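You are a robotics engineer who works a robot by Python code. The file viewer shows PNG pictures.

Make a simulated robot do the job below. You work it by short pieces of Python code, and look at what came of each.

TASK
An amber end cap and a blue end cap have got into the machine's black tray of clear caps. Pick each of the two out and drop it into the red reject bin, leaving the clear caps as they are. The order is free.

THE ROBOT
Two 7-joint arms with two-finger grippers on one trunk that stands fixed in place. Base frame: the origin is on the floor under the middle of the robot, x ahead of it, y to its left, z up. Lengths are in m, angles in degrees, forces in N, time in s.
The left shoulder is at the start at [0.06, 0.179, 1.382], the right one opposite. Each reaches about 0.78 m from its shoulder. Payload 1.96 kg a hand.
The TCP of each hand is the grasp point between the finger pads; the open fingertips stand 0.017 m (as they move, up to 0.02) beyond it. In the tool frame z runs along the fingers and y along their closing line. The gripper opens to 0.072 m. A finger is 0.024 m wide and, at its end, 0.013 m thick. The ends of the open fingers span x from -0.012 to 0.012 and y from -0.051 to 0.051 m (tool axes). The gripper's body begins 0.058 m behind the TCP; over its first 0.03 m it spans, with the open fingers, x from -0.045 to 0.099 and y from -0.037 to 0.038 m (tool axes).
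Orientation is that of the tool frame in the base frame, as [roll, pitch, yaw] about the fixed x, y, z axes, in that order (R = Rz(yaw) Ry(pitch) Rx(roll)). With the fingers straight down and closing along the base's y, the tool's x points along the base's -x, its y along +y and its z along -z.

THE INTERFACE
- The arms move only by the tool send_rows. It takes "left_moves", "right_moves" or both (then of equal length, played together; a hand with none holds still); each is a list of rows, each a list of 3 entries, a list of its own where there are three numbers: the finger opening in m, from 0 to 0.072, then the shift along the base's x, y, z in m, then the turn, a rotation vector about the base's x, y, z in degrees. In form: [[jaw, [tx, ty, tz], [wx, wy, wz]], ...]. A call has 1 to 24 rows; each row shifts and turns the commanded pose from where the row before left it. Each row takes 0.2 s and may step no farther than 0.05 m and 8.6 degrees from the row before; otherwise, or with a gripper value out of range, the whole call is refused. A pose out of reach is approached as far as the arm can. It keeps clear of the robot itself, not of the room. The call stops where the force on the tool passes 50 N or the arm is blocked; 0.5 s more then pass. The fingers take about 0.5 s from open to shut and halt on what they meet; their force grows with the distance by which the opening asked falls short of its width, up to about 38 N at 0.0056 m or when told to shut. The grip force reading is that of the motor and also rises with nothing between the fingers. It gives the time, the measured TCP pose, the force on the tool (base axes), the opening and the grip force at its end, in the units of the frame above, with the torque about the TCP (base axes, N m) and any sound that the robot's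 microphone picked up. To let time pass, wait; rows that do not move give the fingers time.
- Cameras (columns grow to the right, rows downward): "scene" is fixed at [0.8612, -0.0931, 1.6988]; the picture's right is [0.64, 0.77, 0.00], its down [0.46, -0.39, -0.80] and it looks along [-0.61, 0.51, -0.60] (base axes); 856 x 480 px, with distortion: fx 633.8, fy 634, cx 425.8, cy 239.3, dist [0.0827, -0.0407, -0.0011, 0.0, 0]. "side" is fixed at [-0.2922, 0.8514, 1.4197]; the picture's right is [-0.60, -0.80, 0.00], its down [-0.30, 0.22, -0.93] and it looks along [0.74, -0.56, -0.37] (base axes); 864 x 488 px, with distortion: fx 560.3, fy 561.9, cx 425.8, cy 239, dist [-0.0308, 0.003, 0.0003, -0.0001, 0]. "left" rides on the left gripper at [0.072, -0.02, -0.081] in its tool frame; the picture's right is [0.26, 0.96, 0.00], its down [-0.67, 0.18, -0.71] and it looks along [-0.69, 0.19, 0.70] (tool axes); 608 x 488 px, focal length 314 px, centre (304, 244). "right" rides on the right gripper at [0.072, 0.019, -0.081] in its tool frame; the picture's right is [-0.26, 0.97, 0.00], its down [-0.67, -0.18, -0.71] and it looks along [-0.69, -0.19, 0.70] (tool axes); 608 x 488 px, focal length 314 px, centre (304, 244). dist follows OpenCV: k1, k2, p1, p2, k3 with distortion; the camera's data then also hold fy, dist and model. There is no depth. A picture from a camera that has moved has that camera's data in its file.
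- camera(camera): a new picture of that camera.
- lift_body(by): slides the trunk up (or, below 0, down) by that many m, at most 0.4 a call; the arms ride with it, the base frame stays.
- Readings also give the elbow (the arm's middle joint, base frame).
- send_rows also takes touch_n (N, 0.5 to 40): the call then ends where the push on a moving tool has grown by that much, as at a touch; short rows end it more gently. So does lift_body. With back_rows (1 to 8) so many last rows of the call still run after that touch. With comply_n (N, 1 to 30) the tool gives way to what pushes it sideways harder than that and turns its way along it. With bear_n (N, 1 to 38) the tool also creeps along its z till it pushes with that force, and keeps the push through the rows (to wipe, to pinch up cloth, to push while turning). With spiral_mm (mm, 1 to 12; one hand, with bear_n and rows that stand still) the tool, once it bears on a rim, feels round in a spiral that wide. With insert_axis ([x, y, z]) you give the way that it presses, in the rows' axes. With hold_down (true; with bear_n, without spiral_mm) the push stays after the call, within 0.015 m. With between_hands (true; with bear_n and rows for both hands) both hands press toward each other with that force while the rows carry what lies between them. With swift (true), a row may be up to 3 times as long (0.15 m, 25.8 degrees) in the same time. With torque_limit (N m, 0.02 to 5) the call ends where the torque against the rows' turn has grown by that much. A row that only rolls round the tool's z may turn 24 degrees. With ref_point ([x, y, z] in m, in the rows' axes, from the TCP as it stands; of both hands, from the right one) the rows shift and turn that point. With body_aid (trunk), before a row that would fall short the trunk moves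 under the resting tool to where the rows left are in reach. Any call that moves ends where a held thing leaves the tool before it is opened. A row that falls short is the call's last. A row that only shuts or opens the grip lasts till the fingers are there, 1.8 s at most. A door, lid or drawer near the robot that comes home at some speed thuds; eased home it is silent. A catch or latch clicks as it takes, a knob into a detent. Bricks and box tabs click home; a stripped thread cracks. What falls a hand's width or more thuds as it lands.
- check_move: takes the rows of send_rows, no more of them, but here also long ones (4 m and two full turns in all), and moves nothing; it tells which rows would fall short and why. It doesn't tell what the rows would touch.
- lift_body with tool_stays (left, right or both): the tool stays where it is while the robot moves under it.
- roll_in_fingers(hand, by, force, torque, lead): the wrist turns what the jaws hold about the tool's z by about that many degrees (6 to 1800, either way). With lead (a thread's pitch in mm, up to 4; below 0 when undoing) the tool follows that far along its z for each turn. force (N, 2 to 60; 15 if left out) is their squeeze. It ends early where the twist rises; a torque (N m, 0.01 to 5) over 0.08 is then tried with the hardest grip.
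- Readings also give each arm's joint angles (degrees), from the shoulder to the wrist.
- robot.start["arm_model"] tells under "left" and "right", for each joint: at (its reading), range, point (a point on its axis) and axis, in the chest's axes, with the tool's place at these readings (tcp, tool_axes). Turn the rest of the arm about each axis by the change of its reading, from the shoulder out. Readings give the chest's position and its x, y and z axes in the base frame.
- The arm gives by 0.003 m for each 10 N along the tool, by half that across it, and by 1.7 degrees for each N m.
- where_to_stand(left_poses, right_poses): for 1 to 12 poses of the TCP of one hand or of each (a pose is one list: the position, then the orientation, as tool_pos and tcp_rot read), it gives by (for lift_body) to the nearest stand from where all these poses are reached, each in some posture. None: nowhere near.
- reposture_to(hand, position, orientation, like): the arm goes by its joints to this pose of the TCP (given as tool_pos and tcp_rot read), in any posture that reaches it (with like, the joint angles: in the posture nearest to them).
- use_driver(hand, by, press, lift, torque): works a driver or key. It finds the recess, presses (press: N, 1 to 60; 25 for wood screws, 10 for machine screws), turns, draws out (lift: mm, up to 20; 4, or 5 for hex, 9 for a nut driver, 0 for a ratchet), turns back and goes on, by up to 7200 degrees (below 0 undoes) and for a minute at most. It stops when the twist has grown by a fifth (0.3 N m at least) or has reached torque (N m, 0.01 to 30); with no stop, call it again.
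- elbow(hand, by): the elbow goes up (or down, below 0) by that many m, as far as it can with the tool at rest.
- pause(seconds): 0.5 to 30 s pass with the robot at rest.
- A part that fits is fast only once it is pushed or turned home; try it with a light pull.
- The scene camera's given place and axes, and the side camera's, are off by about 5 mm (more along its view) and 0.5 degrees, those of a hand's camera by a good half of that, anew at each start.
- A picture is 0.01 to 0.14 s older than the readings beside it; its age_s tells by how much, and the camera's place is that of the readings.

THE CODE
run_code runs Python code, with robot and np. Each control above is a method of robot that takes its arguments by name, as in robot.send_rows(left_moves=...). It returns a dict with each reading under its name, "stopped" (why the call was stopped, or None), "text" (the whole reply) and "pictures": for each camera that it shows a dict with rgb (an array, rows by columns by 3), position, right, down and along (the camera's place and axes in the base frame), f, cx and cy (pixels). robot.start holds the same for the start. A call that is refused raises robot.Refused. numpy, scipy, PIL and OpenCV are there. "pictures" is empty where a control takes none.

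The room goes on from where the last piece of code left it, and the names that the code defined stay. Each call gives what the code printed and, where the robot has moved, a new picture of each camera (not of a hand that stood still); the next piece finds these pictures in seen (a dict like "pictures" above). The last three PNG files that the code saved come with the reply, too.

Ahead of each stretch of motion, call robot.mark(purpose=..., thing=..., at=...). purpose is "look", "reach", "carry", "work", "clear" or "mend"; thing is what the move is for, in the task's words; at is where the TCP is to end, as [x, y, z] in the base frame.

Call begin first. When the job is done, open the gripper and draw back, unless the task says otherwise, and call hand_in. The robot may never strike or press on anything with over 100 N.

Request:
begin()

```text
The code runs in /workdir/runs/start0.
clock: 0.0
left_tool_pos: [0.1706, 0.5092, 1.3084]
left_tcp_rot: [179.9, 0.0, -179.9]
left_force: [0.0, 0.1, 0.0]
left_wrist_torque: [0.02, 0.0, -0.04]
left_width: 0.072
left_finger_force: 0.1
left_joint angles: [1.4, 30.2, -82.5, 116.9, -146.0, -63.2, 80.5]
left_elbow: [0.1979, 0.2167, 1.6142]
right_tool_pos: [0.3397, 0.0208, 1.2989]
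right_tcp_rot: [-179.9, 0.0, -180.0]
right_force: [-0.4, 0.2, -0.6]
right_wrist_torque: [-0.01, -0.01, 0.01]
right_width: 0.0719
right_finger_force: 0.0
right_joint angles: [-35.3, 7.2, 0.0, 118.8, 0.0, 53.9, 35.3]
right_elbow: [0.118, -0.1391, 1.6458]
trunk travel left (down, up): [-0.927, 0.063]
chest position: [0.0011, 0.0023, 1.3812]
chest axes: [[1.0, 0.0, -0.0009], [0.0, 1.0, -0.0013], [0.0009, 0.0013, 1.0]]
at 0 s; pictures: scene, right, left, side
```

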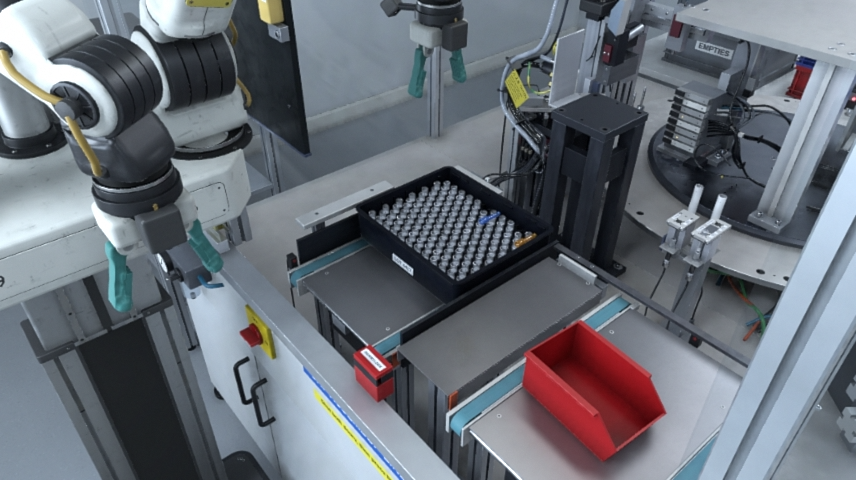

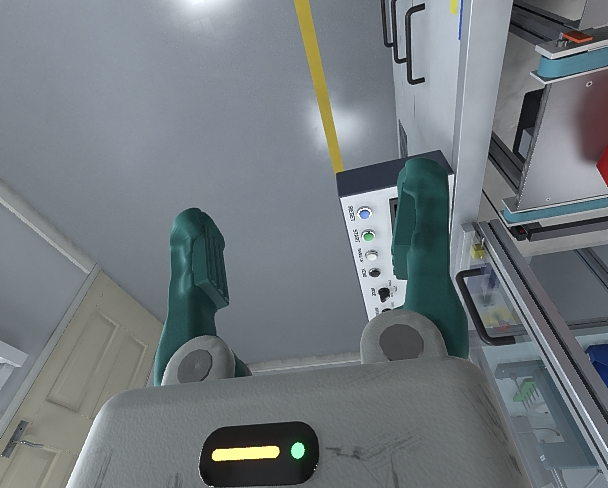

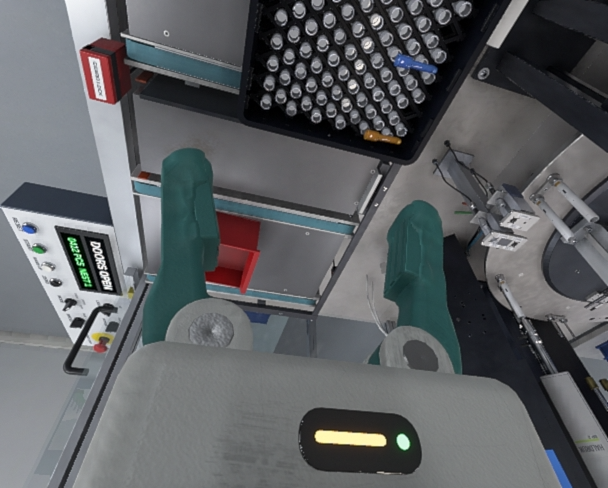

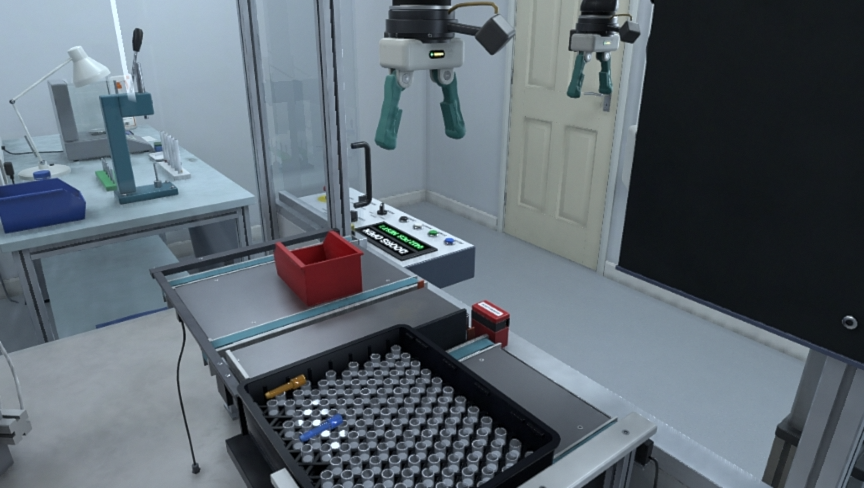

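```python
import cv2
from PIL import Image
S=robot.start
print(S.keys())
P=S['pictures']
for k,v in P.items():
    print(k,{a:(b if a!='rgb' else b.shape) for a,b in v.items()})
def crop(p,x0,y0,x1,y1,s,name):
    im=p['rgb'][y0:y1,x0:x1]
    im=cv2.resize(im,None,fx=s,fy=s,interpolation=cv2.INTER_CUBIC)
    Image.fromarray(im).save(name)
crop(P['scene'],440,180,560,280,8,'a.png')
crop(P['side'],240,350,380,470,8,'b.png')
crop(P['left'],340,30,460,170,7,'c.png')
print(S['arm_model'])
```

```text
dict_keys(['stopped', 'text', 'clock', 'left_tool_pos', 'left_tcp_rot', 'left_force', 'left_wrist_torque', 'left_width', 'left_finger_force', 'left_joint angles', 'left_elbow', 'right_tool_pos', 'right_tcp_rot', 'right_force', 'right_wrist_torque', 'right_width', 'right_finger_force', 'right_joint angles', 'right_elbow', 'trunk travel left (down, up)', 'chest position', 'chest axes', 'pictures', 'arm_model'])
scene {'position': array([ 0.8612, -0.0931,  1.6988]), 'right': array([0.6414, 0.7672, 0.    ]), 'down': array([ 0.4636, -0.3876, -0.7968]), 'along': array([-0.6113,  0.5111, -0.6043]), 'f': 633.8, 'cx': 425.8, 'cy': 239.3, 'fy': 634.0, 'dist': array([ 0.0827, -0.0407, -0.0011,  0.    ,  0.    ]), 'model': 'radial', 'age_s': 0.115, 'rgb': (480, 856, 3)}
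right {'position': array([0.2676, 0.0412, 1.3816]), 'right': array([ 0.2623,  0.965 , -0.0029]), 'down': array([ 0.6745, -0.1811,  0.7157]), 'along': array([ 0.6901, -0.1897, -0.6984]), 'f': 314.4, 'cx': 304.0, 'cy': 244.0, 'age_s': 0.022, 'rgb': (488, 608, 3)}
left {'position': array([0.0982, 0.4908, 1.389 ]), 'right': array([-0.2608,  0.9653,  0.001 ]), 'down': array([0.6756, 0.1818, 0.7146]), 'along': array([ 0.6896,  0.187 , -0.6996]), 'f': 314.4, 'cx': 304.0, 'cy': 244.0, 'age_s': 0.046, 'rgb': (488, 608, 3)}
side {'position': array([-0.2922,  0.8514,  1.4197]), 'right': array([-0.5994, -0.8005,  0.    ]), 'down': array([-0.3001,  0.2247, -0.9271]), 'along': array([ 0.7421, -0.5556, -0.3749]), 'f': 560.3, 'cx': 425.8, 'cy': 239.0, 'fy': 561.9, 'dist': array([-0.0308,  0.003 ,  0.0003, -0.0001,  0.    ]), 'model': 'radial', 'age_s': 0.104, 'rgb': (488, 864, 3)}
{'left': {'at': [1.38, 30.21, -82.45, 116.9, -146.03, -63.2, 80.48], 'range': [[-129.0, 129.0], [-18.0, 155.0], [-147.0, 147.0], [2.0, 147.0], [-164.0, 164.0], [-115.0, 55.0], [-172.0, 172.0]], 'point': [[0.0589, 0.1769, -0.0993], [0.0588, 0.1768, 0.0007], [0.0995, 0.1777, 0.0707], [0.1975, 0.2141, 0.2318], [0.1996, 0.3183, 0.2125], [0.1682, 0.5059, 0.1169], [0.1683, 0.5061, 0.0469]], 'axis': [[-0.0009, -0.0013, 1.0], [-0.0241, 0.9997, 0.0012], [-0.5023, -0.0111, -0.8646], [-0.8601, 0.11, 0.4982], [0.1473, -0.8813, 0.449], [0.9862, 0.1655, 0.0014], [-0.001, -0.0023, 1.0]], 'slides': [False, False, False, False, False, False, False], 'tcp': [0.1684, 0.5064, -0.0711], 'tool_axes': [[-1.0, -0.0001, -0.001], [-0.0001, 1.0, 0.0023], [0.001, 0.0023, -1.0]]}, 'right': {'at': [-35.29, 7.23, 0.01, 118.81, 0.01, 53.95, 35.3], 'range': [[-129.0, 129.0], [-18.0, 155.0], [-147.0, 147.0], [2.0, 147.0], [-164.0, 164.0], [-115.0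, 55.0], [-172.0, 172.0]], 'point': [[0.0589, -0.1802, -0.0998], [0.0588, -0.1803, 0.0002], [0.067, -0.1745, 0.0806], [0.1143, -0.1412, 0.2638], [0.197, -0.0826, 0.2329], [0.3376, 0.0171, 0.1079], [0.3376, 0.0172, 0.0379]], 'axis': [[0.0009, 0.0013, -1.0], [-0.5778, 0.8162, 0.0005], [0.1018, 0.0714, 0.9922], [-0.578, 0.816, 0.0006], [0.6604, 0.4681, -0.5872], [-0.5779, 0.8161, 0.0006], [0.001, 0.0015, -1.0]], 'slides': [False, False, False, False, False, False, False], 'tcp': [0.3378, 0.0174, -0.0801], 'tool_axes': [[-1.0, -0.0001, -0.001], [-0.0001, 1.0, 0.0015], [0.001, 0.0015, -1.0]]}}
at 0 s; pictures: a.png, b.png, c.png
```

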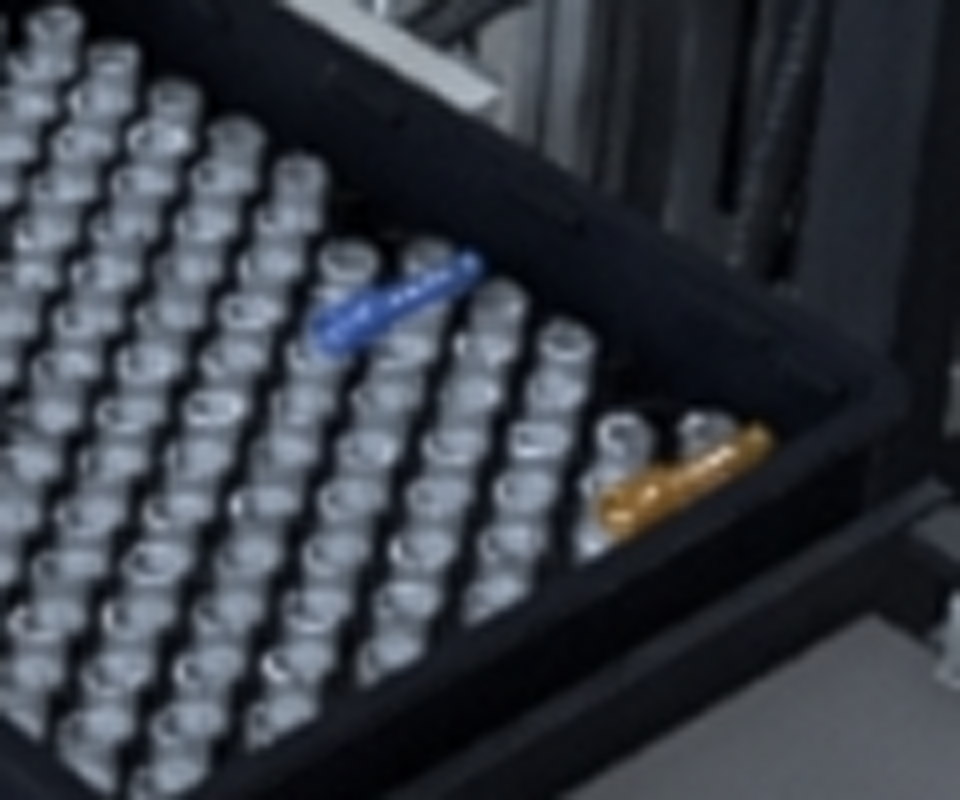

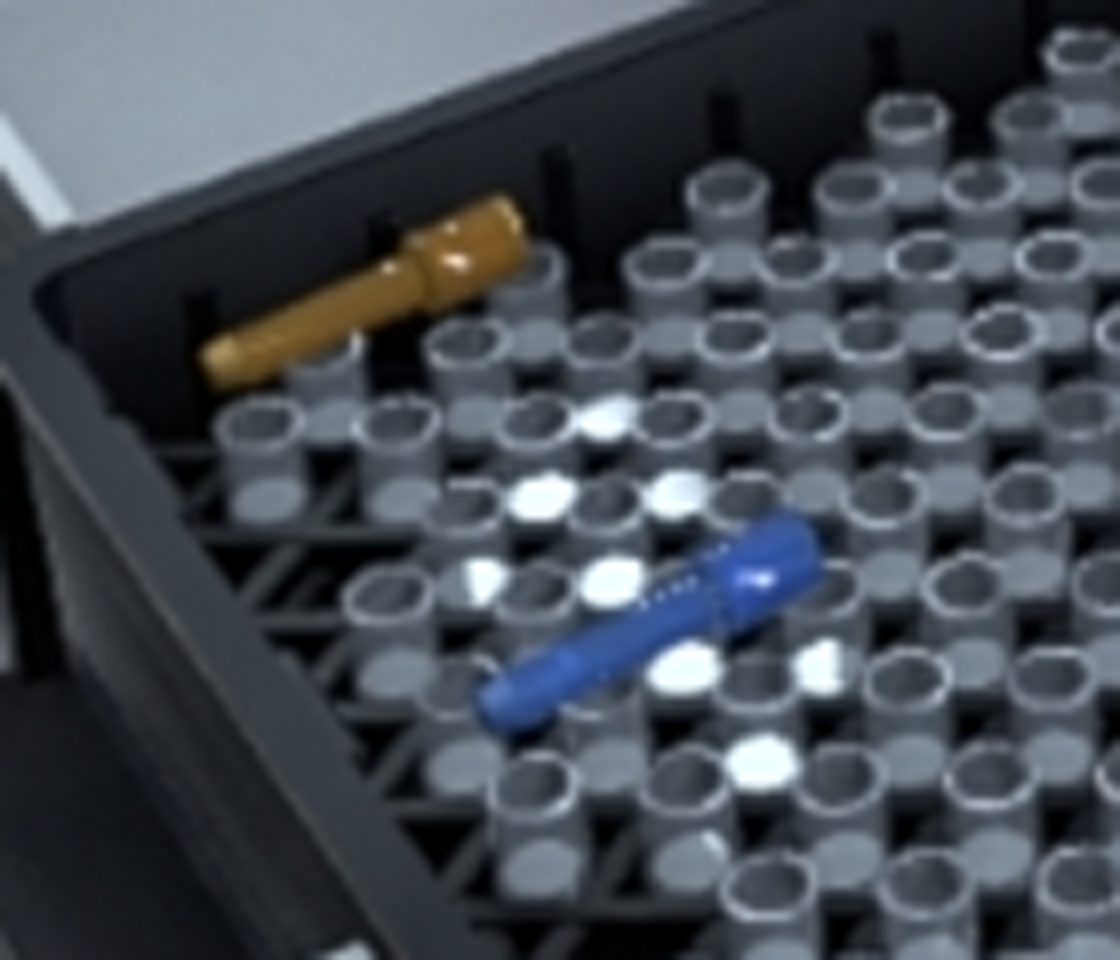

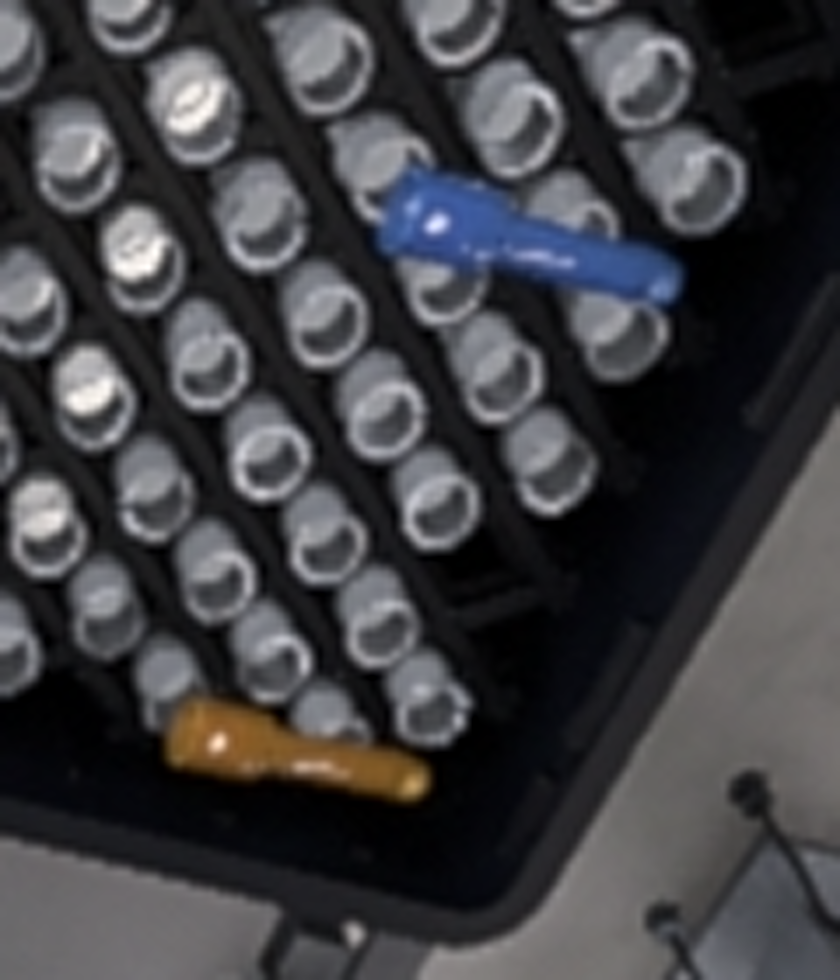

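```python
def ray(p,u,v):
    fy=p.get('fy',p['f'])
    if 'dist' in p:
        K=np.array([[p['f'],0,p['cx']],[0,fy,p['cy']],[0,0,1]])
        x,y=cv2.undistortPoints(np.array([[[u,v]]],float),K,np.array(p['dist'],float))[0,0]
    else:
        x,y=(u-p['cx'])/p['f'],(v-p['cy'])/fy
    d=x*np.array(p['right'])+y*np.array(p['down'])+np.array(p['along'])
    return np.array(p['position']),d/np.linalg.norm(d)
def proj(p,X):
    X=np.atleast_2d(X)-np.array(p['position'])
    c=np.stack([X@np.array(p['right']),X@np.array(p['down']),X@np.array(p['along'])],1)
    fy=p.get('fy',p['f'])
    K=np.array([[p['f'],0,p['cx']],[0,fy,p['cy']],[0,0,1]])
    return cv2.projectPoints(c,np.zeros(3),np.zeros(3),K,np.array(p.get('dist',np.zeros(5)),float))[0][:,0]
def tri(obs):
    A=np.zeros((3,3));b=np.zeros(3);R=[]
    for p,u,v in obs:
        o,d=ray(p,u,v);M=np.eye(3)-np.outer(d,d);A+=M;b+=M@o;R.append((o,M))
    X=np.linalg.solve(A,b)
    return X,[round(float(np.linalg.norm(M@(X-o)))*1000,1) for o,M in R]
def onz(p,u,v,z):
    o,d=ray(p,u,v);return o+d*(z-o[2])/d[2]
def uc(x0,y0,s,X,Y): return (x0+(X+.5)/s-.5,y0+(Y+.5)/s-.5)
np.set_printoptions(precision=4,suppress=True)
sc=lambda X,Y:(P['scene'],*uc(440,180,8,X,Y))
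sd=lambda X,Y:(P['side'],*uc(240,350,8,X,Y))
lf=lambda X,Y:(P['left'],*uc(340,30,7,X,Y))
pts={'bb':[sc(320,340),sd(805,545),lf(388,208)],'bt':[sc(480,262),sd(485,708),lf(682,280)],
'ab':[sc(606,520),sd(515,225),lf(170,735)],'at':[sc(770,435),sd(208,368),lf(430,782)],
'corner':[sc(890,385),sd(15,280),lf(490,925)]}
for k,o in pts.items():
    print(k,*tri(o))
    for i in range(3):
        print('    ',*tri(o[:i]+o[i+1:]))
crop(P['scene'],500,300,700,480,5,'a.png')
crop(P['side'],250,210,390,320,7,'b.png')
crop(P['scene'],330,140,600,330,4,'c.png')
```

```text
bb [0.1744 0.6189 0.9938] [3.2, 3.8, 1.2]
     [0.1767 0.62   0.9918] [2.0, 2.0]
     [0.174  0.6162 0.9956] [1.1, 1.1]
     [0.1735 0.6199 0.994 ] [3.4, 3.4]
bt [0.1728 0.6711 0.9925] [0.8, 2.1, 1.3]
     [0.1735 0.6714 0.9919] [1.7, 1.7]
     [0.1723 0.67   0.9926] [0.3, 0.3]
     [0.173  0.6717 0.9928] [1.4, 1.4]
ab [0.2667 0.6198 0.9945] [3.0, 3.7, 1.0]
     [0.269  0.6209 0.993 ] [2.1, 2.1]
     [0.2658 0.6176 0.9951] [1.0, 1.0]
     [0.2662 0.6206 0.9946] [3.3, 3.3]
at [0.2649 0.6733 0.9919] [0.6, 2.3, 1.6]
     [0.2651 0.6735 0.992 ] [1.9, 1.9]
     [0.2642 0.6728 0.9911] [0.5, 0.5]
     [0.2656 0.6736 0.9924] [1.4, 1.4]
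corner [0.2828 0.6933 1.0064] [1.5, 3.4, 2.2]
     [0.2847 0.694  1.0048] [2.6, 2.6]
     [0.2819 0.6913 1.0067] [0.5, 0.5]
     [0.2826 0.6944 1.007 ] [2.3, 2.3]
at 0 s; pictures: a.png, b.png, c.png
```

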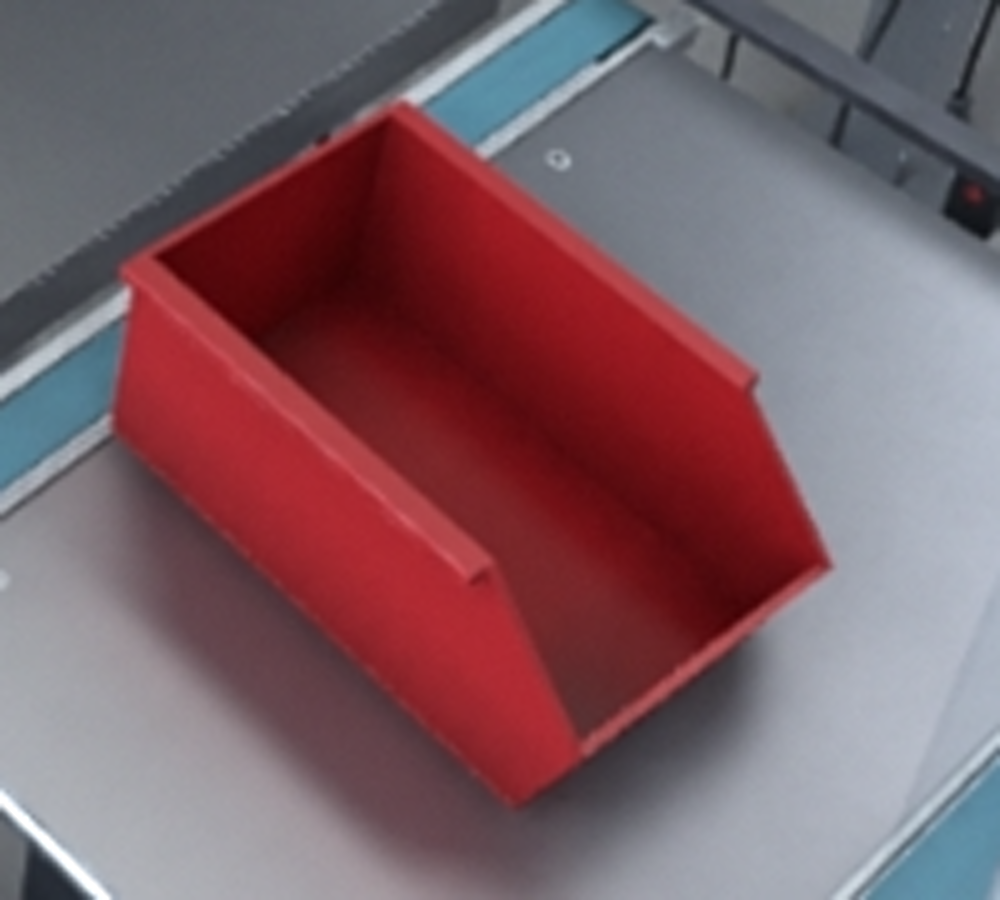

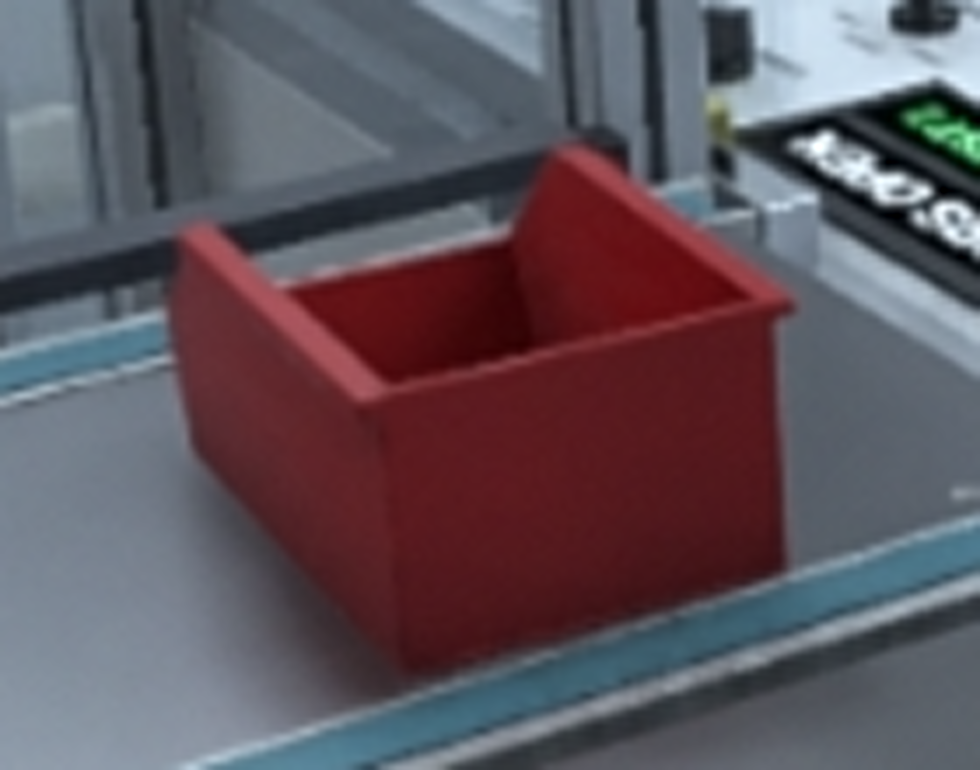

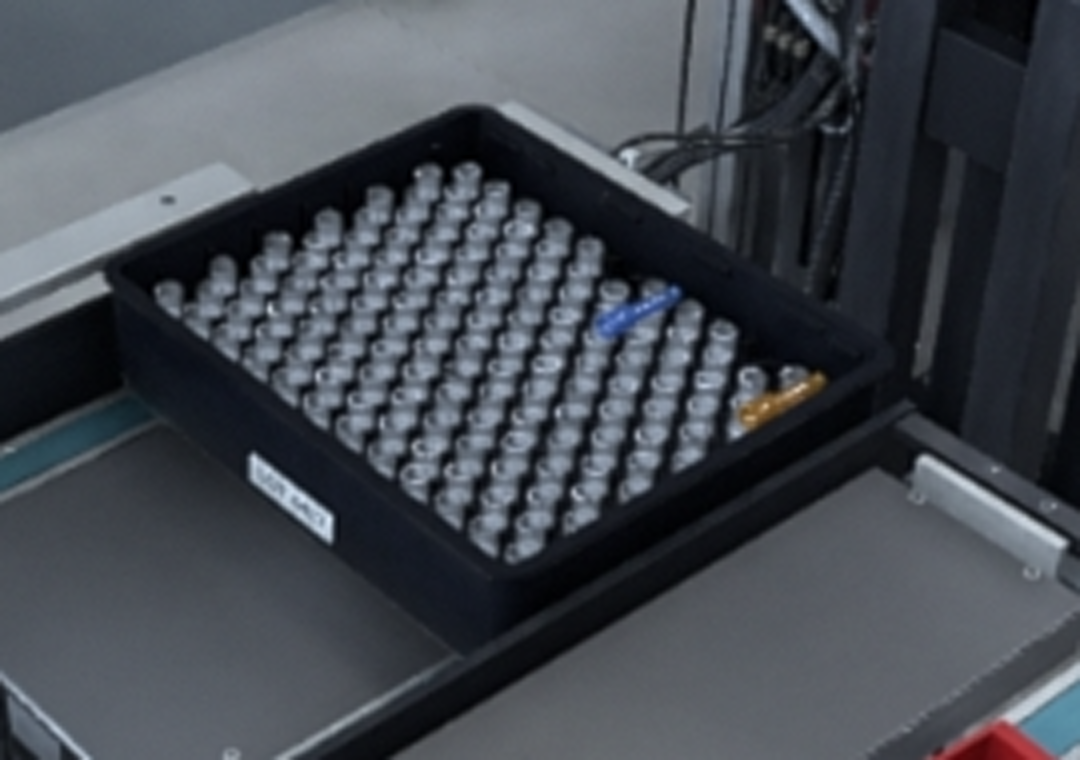

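```python
sc2=lambda X,Y:(P['scene'],*uc(500,300,5,X,Y))
sd2=lambda X,Y:(P['side'],*uc(250,210,7,X,Y))
for k,o in {'near-y':[sc2(122,270),sd2(793,300)],'near+y':[sc2(402,101),sd2(360,402)],'far-y':[sc2(470,573),sd2(580,146)],'far+y':[sc2(757,375),sd2(182,236)],'bot':[sc2(115,430),sd2(785,572)]}.items():
    print(k,*tri(o))
def ortho(p,z,x0,x1,y0,y1,res,name=None,gain=1.0,grid=0.01):
    xs=np.arange(x0,x1,res);ys=np.arange(y0,y1,res)
    Y,X=np.meshgrid(ys,xs)   # rows: x down, cols: y right
    uv=proj(p,np.stack([X.ravel(),Y.ravel(),np.full(X.size,z)],1)).reshape(X.shape+(2,)).astype(np.float32)
    im=cv2.remap(p['rgb'],uv[...,0],uv[...,1],cv2.INTER_CUBIC)
    im=(255*(im/255.)**gain).astype(np.uint8)
    if grid:
        ov=im.copy()
        for x in np.arange(np.ceil(x0/grid)*grid,x1,grid):
            r=int(round((x-x0)/res));cv2.line(ov,(0,r),(im.shape[1],r),(0,255,0),1);cv2.putText(im,'%.2f'%x,(0,r),0,.4,(255,255,0));cv2.putText(ov,'%.2f'%x,(0,r),0,.4,(255,255,0))
        for y in np.arange(np.ceil(y0/grid)*grid,y1,grid):
            r=int(round((y-y0)/res));cv2.line(ov,(r,0),(r,im.shape[0]),(0,255,0),1);cv2.putText(im,'%.2f'%y,(r,12),0,.4,(255,255,0));cv2.putText(ov,'%.2f'%y,(r,12),0,.4,(255,255,0))
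        im=cv2.addWeighted(im,.75,ov,.25,0)
    if name: Image.fromarray(im).save(name)
    return im
for k,n in (('scene','a.png'),('side','b.png'),('left','c.png')):
    ortho(P[k],1.006,0.14,0.32,0.46,0.72,0.00022,n,gain=0.55)
```

```text
near-y [0.4814 0.4054 1.0358] [1.9, 1.9]
near+y [0.4883 0.5177 1.0365] [2.0, 2.0]
far-y [0.6065 0.3978 1.0357] [1.8, 1.8]
far+y [0.6137 0.5094 1.0346] [1.5, 1.5]
bot [0.4812 0.4118 0.9631] [1.6, 1.6]
at 0 s; pictures: a.png, b.png, c.png
```

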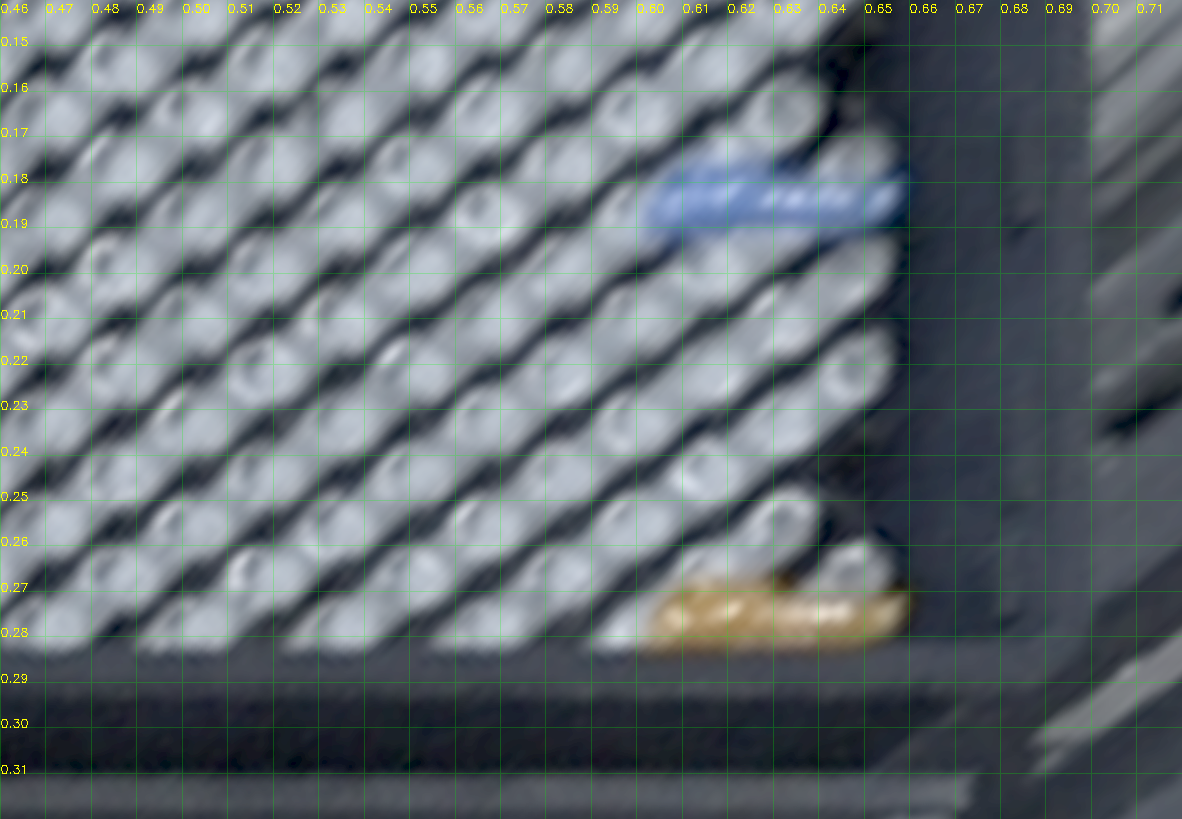

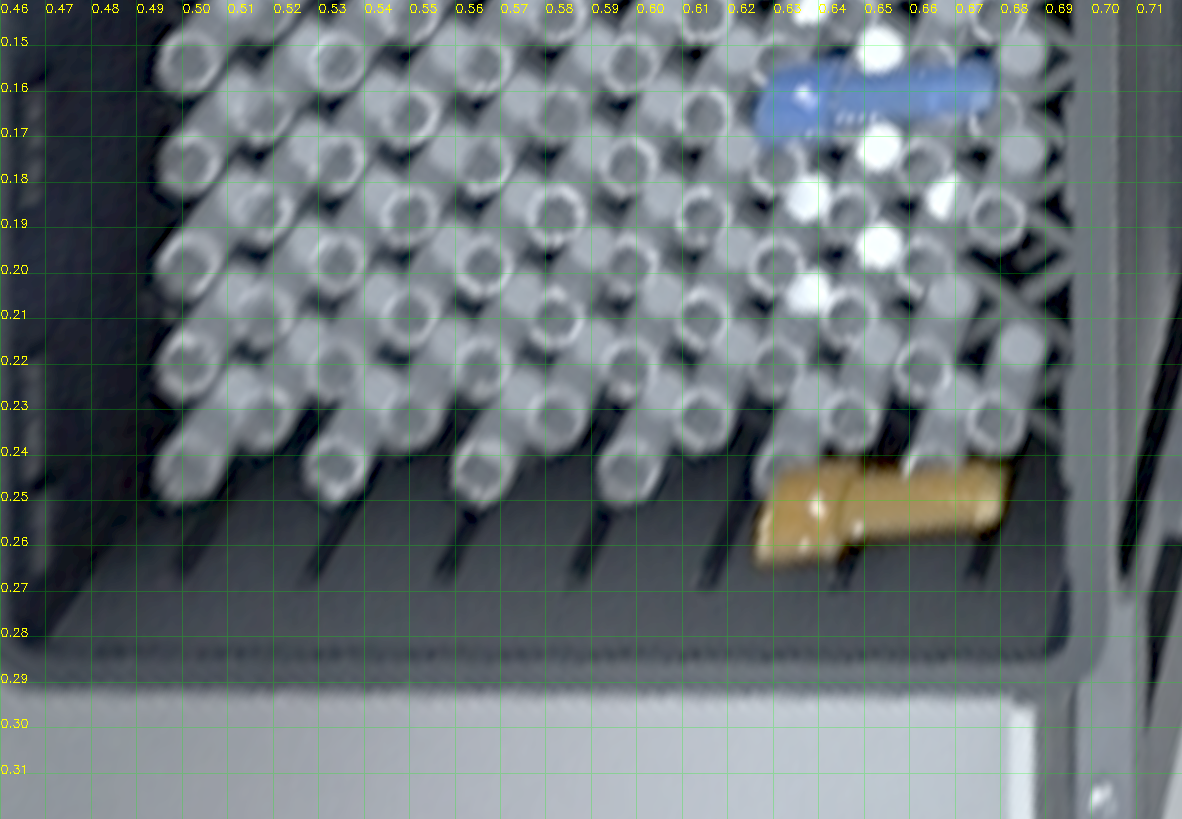

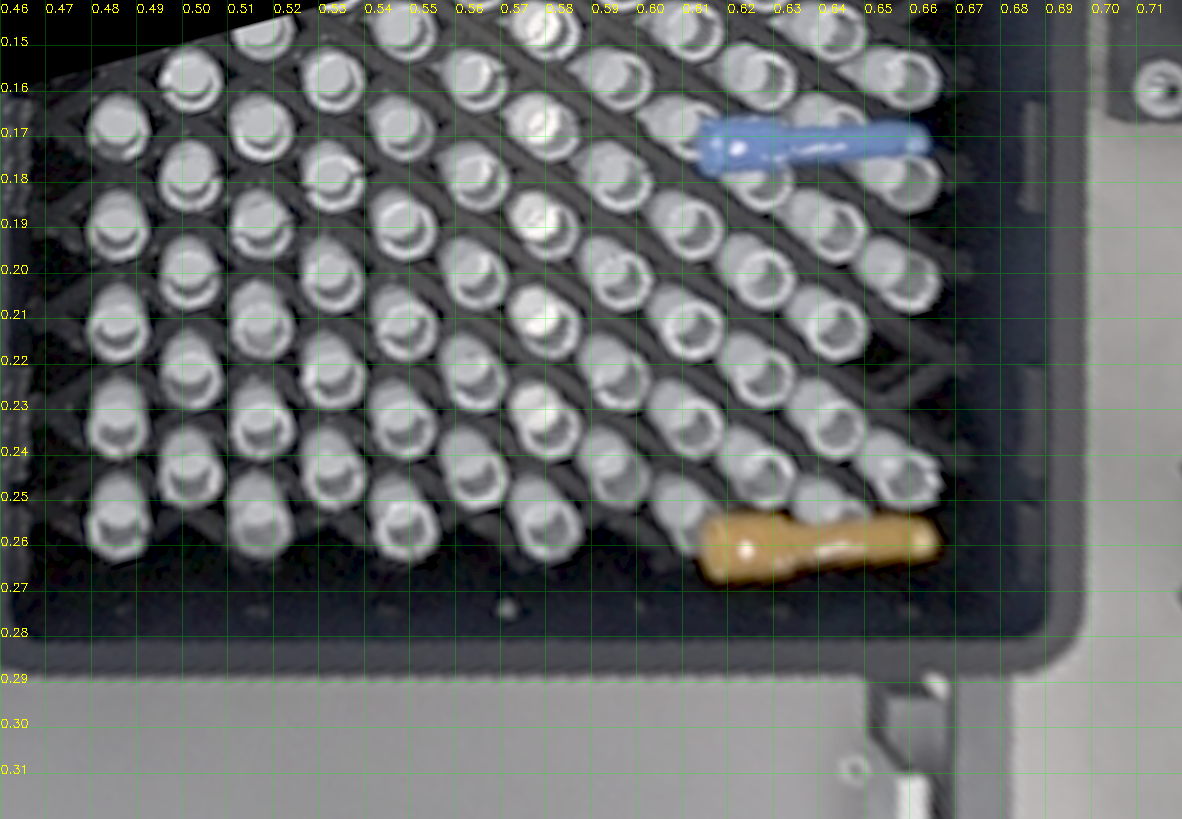

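```python
crop(P['side'],360,30,490,160,8,'a.png')
crop(P['scene'],80,190,240,320,7,'b.png')
crop(P['left'],130,130,480,380,3,'c.png')
```

```text
at 0 s; pictures: a.png, b.png, c.png
```

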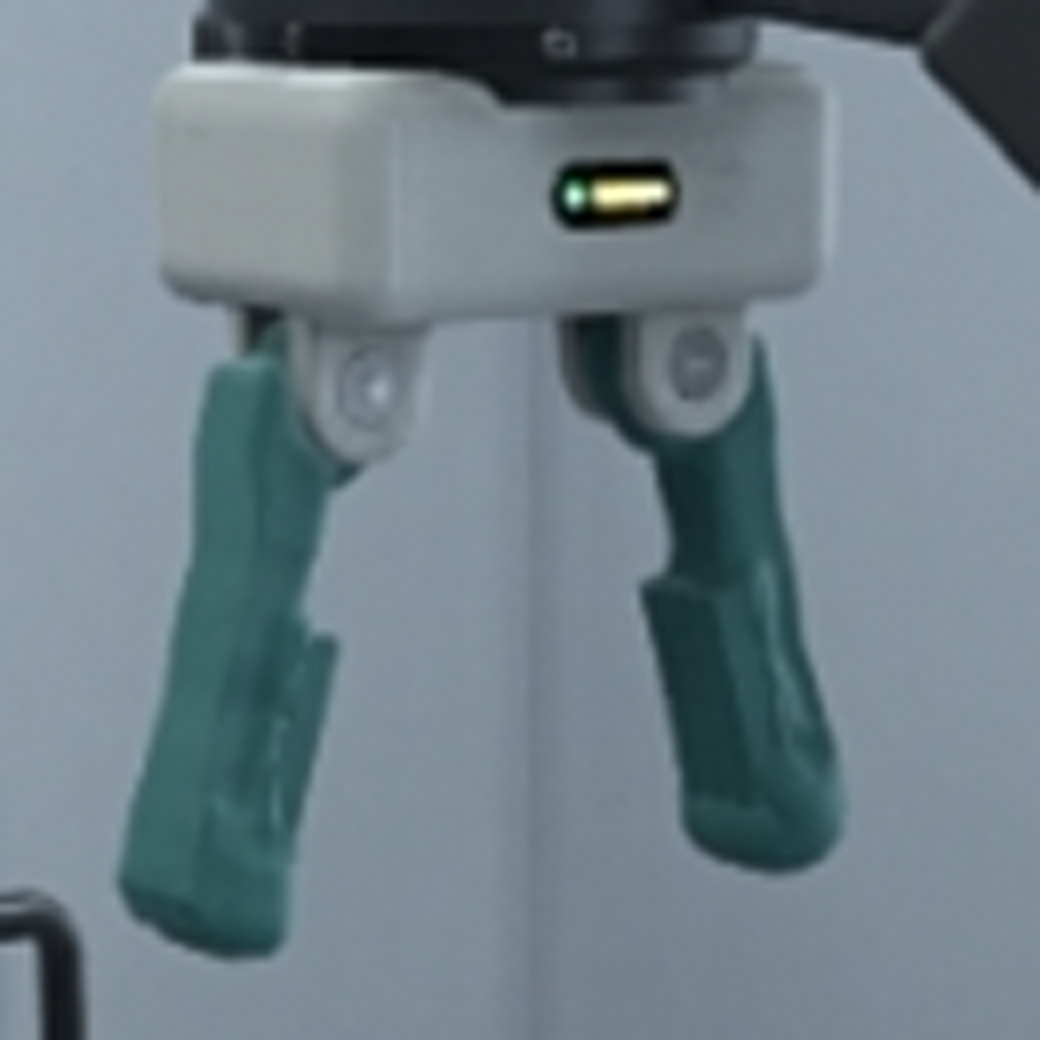

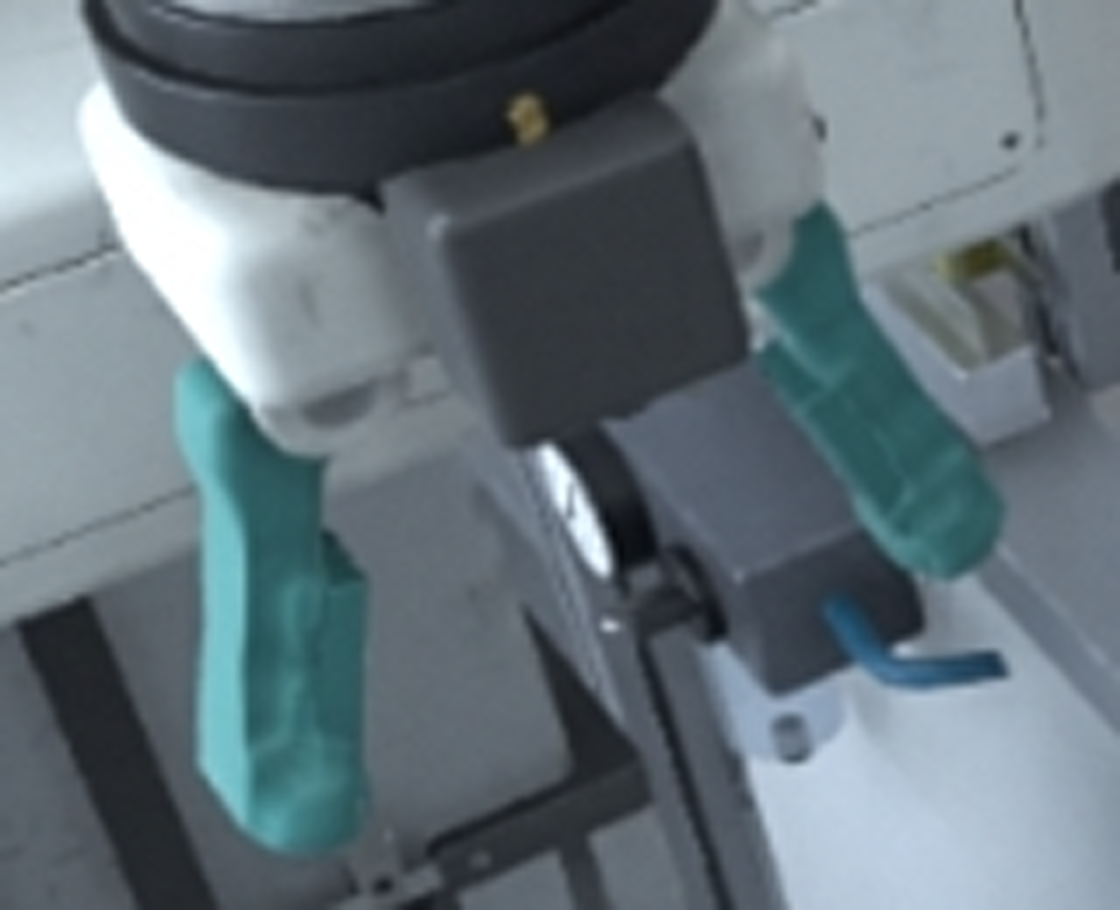

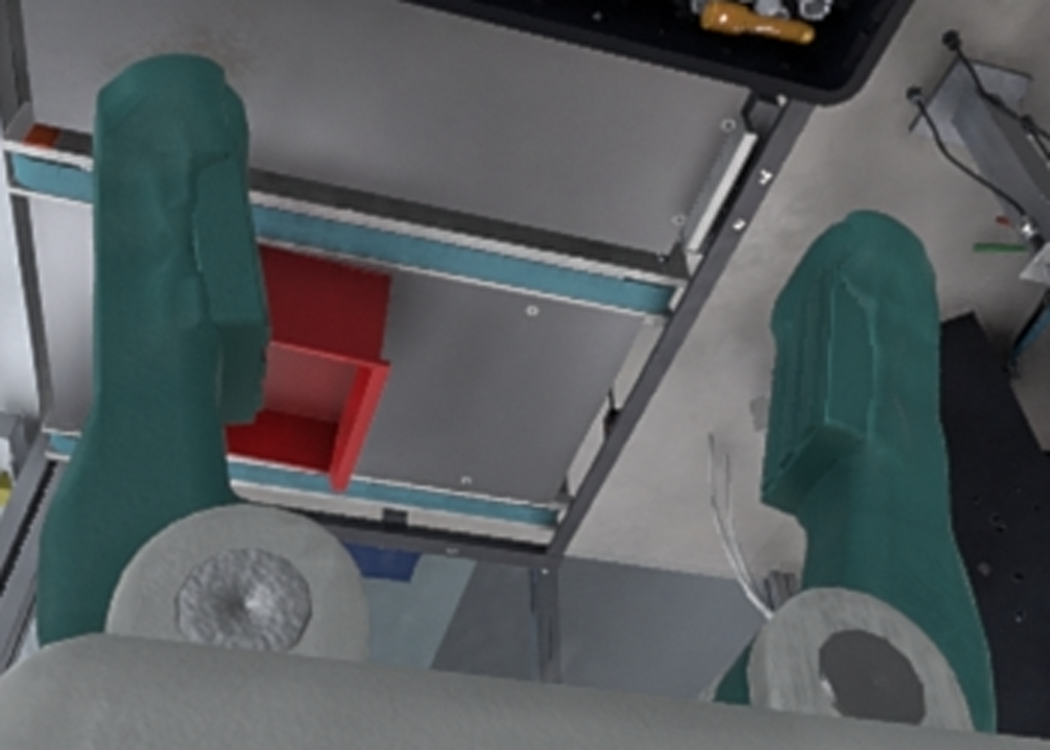

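```python
from scipy.spatial.transform import Rotation as Rot
from scipy.optimize import least_squares
def Rm(rpy): return Rot.from_euler('xyz',rpy,degrees=True).as_matrix()
R0=Rm(S['left_tcp_rot']);T0=np.array(S['left_tool_pos'])
p=P['left']
camT={'position':R0.T@(p['position']-T0),'right':R0.T@p['right'],'down':R0.T@p['down'],'along':R0.T@p['along'],'f':p['f'],'cx':p['cx'],'cy':p['cy']}
print(camT)
def sym(uvL,uvR):
    f=lambda q:np.r_[proj(camT,[q[0],-q[1],q[2]])[0]-uvL,proj(camT,q)[0]-uvR]
    r=least_squares(f,[0.01,0.03,-0.02]);return r.x,r.fun
c=lambda X,Y:np.array(uc(130,130,3,X,Y))
print('pivot',sym(c(243,598),c(872,680)))
print('padtop',sym(c(258,320),c(828,424)))
print('padlow',sym(c(232,155),c(836,268)))
print('tip',sym(c(185,55),c(862,211)))
for yaw in (90,-90):
    for tgt in ([0.174,0.635,1.01],[0.266,0.645,1.01]):
        r=robot.check_move(left_moves=[[0.03,list(np.array(tgt)+[0,0,.08]-T0),[0,0,yaw]],[0.03,[0,0,-.08],[0,0,0]]])
        print(yaw,tgt,r['text'])
crop(P['scene'],440,0,760,300,3,'a.png')
crop(P['left'],400,0,608,260,4,'b.png')
crop(P['side'],0,250,400,488,3,'c.png')
```

```text
{'position': array([ 0.0724, -0.0181, -0.0806]), 'right': array([0.2591, 0.9658, 0.0007]), 'down': array([-0.6759,  0.1819, -0.7143]), 'along': array([-0.6899,  0.1846,  0.6999]), 'f': 314.4, 'cx': 304.0, 'cy': 244.0}
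pivot (array([ 0.0184,  0.0211, -0.0518]), array([-0.014 ,  0.108 ,  0.0159, -0.1228]))
padtop (array([ 0.0166,  0.025 , -0.0269]), array([ 0.0115, -0.0627, -0.0129,  0.0704]))
padlow (array([ 0.016 ,  0.0315, -0.0047]), array([ 0.5496, -2.5522, -0.6209,  2.8836]))
tip (array([0.015 , 0.0398, 0.0108]), array([ 0.0106, -0.0461, -0.0122,  0.0528]))
90 [0.174, 0.635, 1.01] every row is in reach
90 [0.266, 0.645, 1.01] left hand would fall short: row 2 (row 2: joint 7 at its end (1 is at the shoulder); short by 0.029 m and 0.0 degrees; another posture of the arm reaches the last pose; with body_aid the robot looks for a place from which the rows are in reach)
-90 [0.174, 0.635, 1.01] every row is in reach
-90 [0.266, 0.645, 1.01] every row is in reach
at 0 s; pictures: scene, side, a.png, b.png, c.png
```

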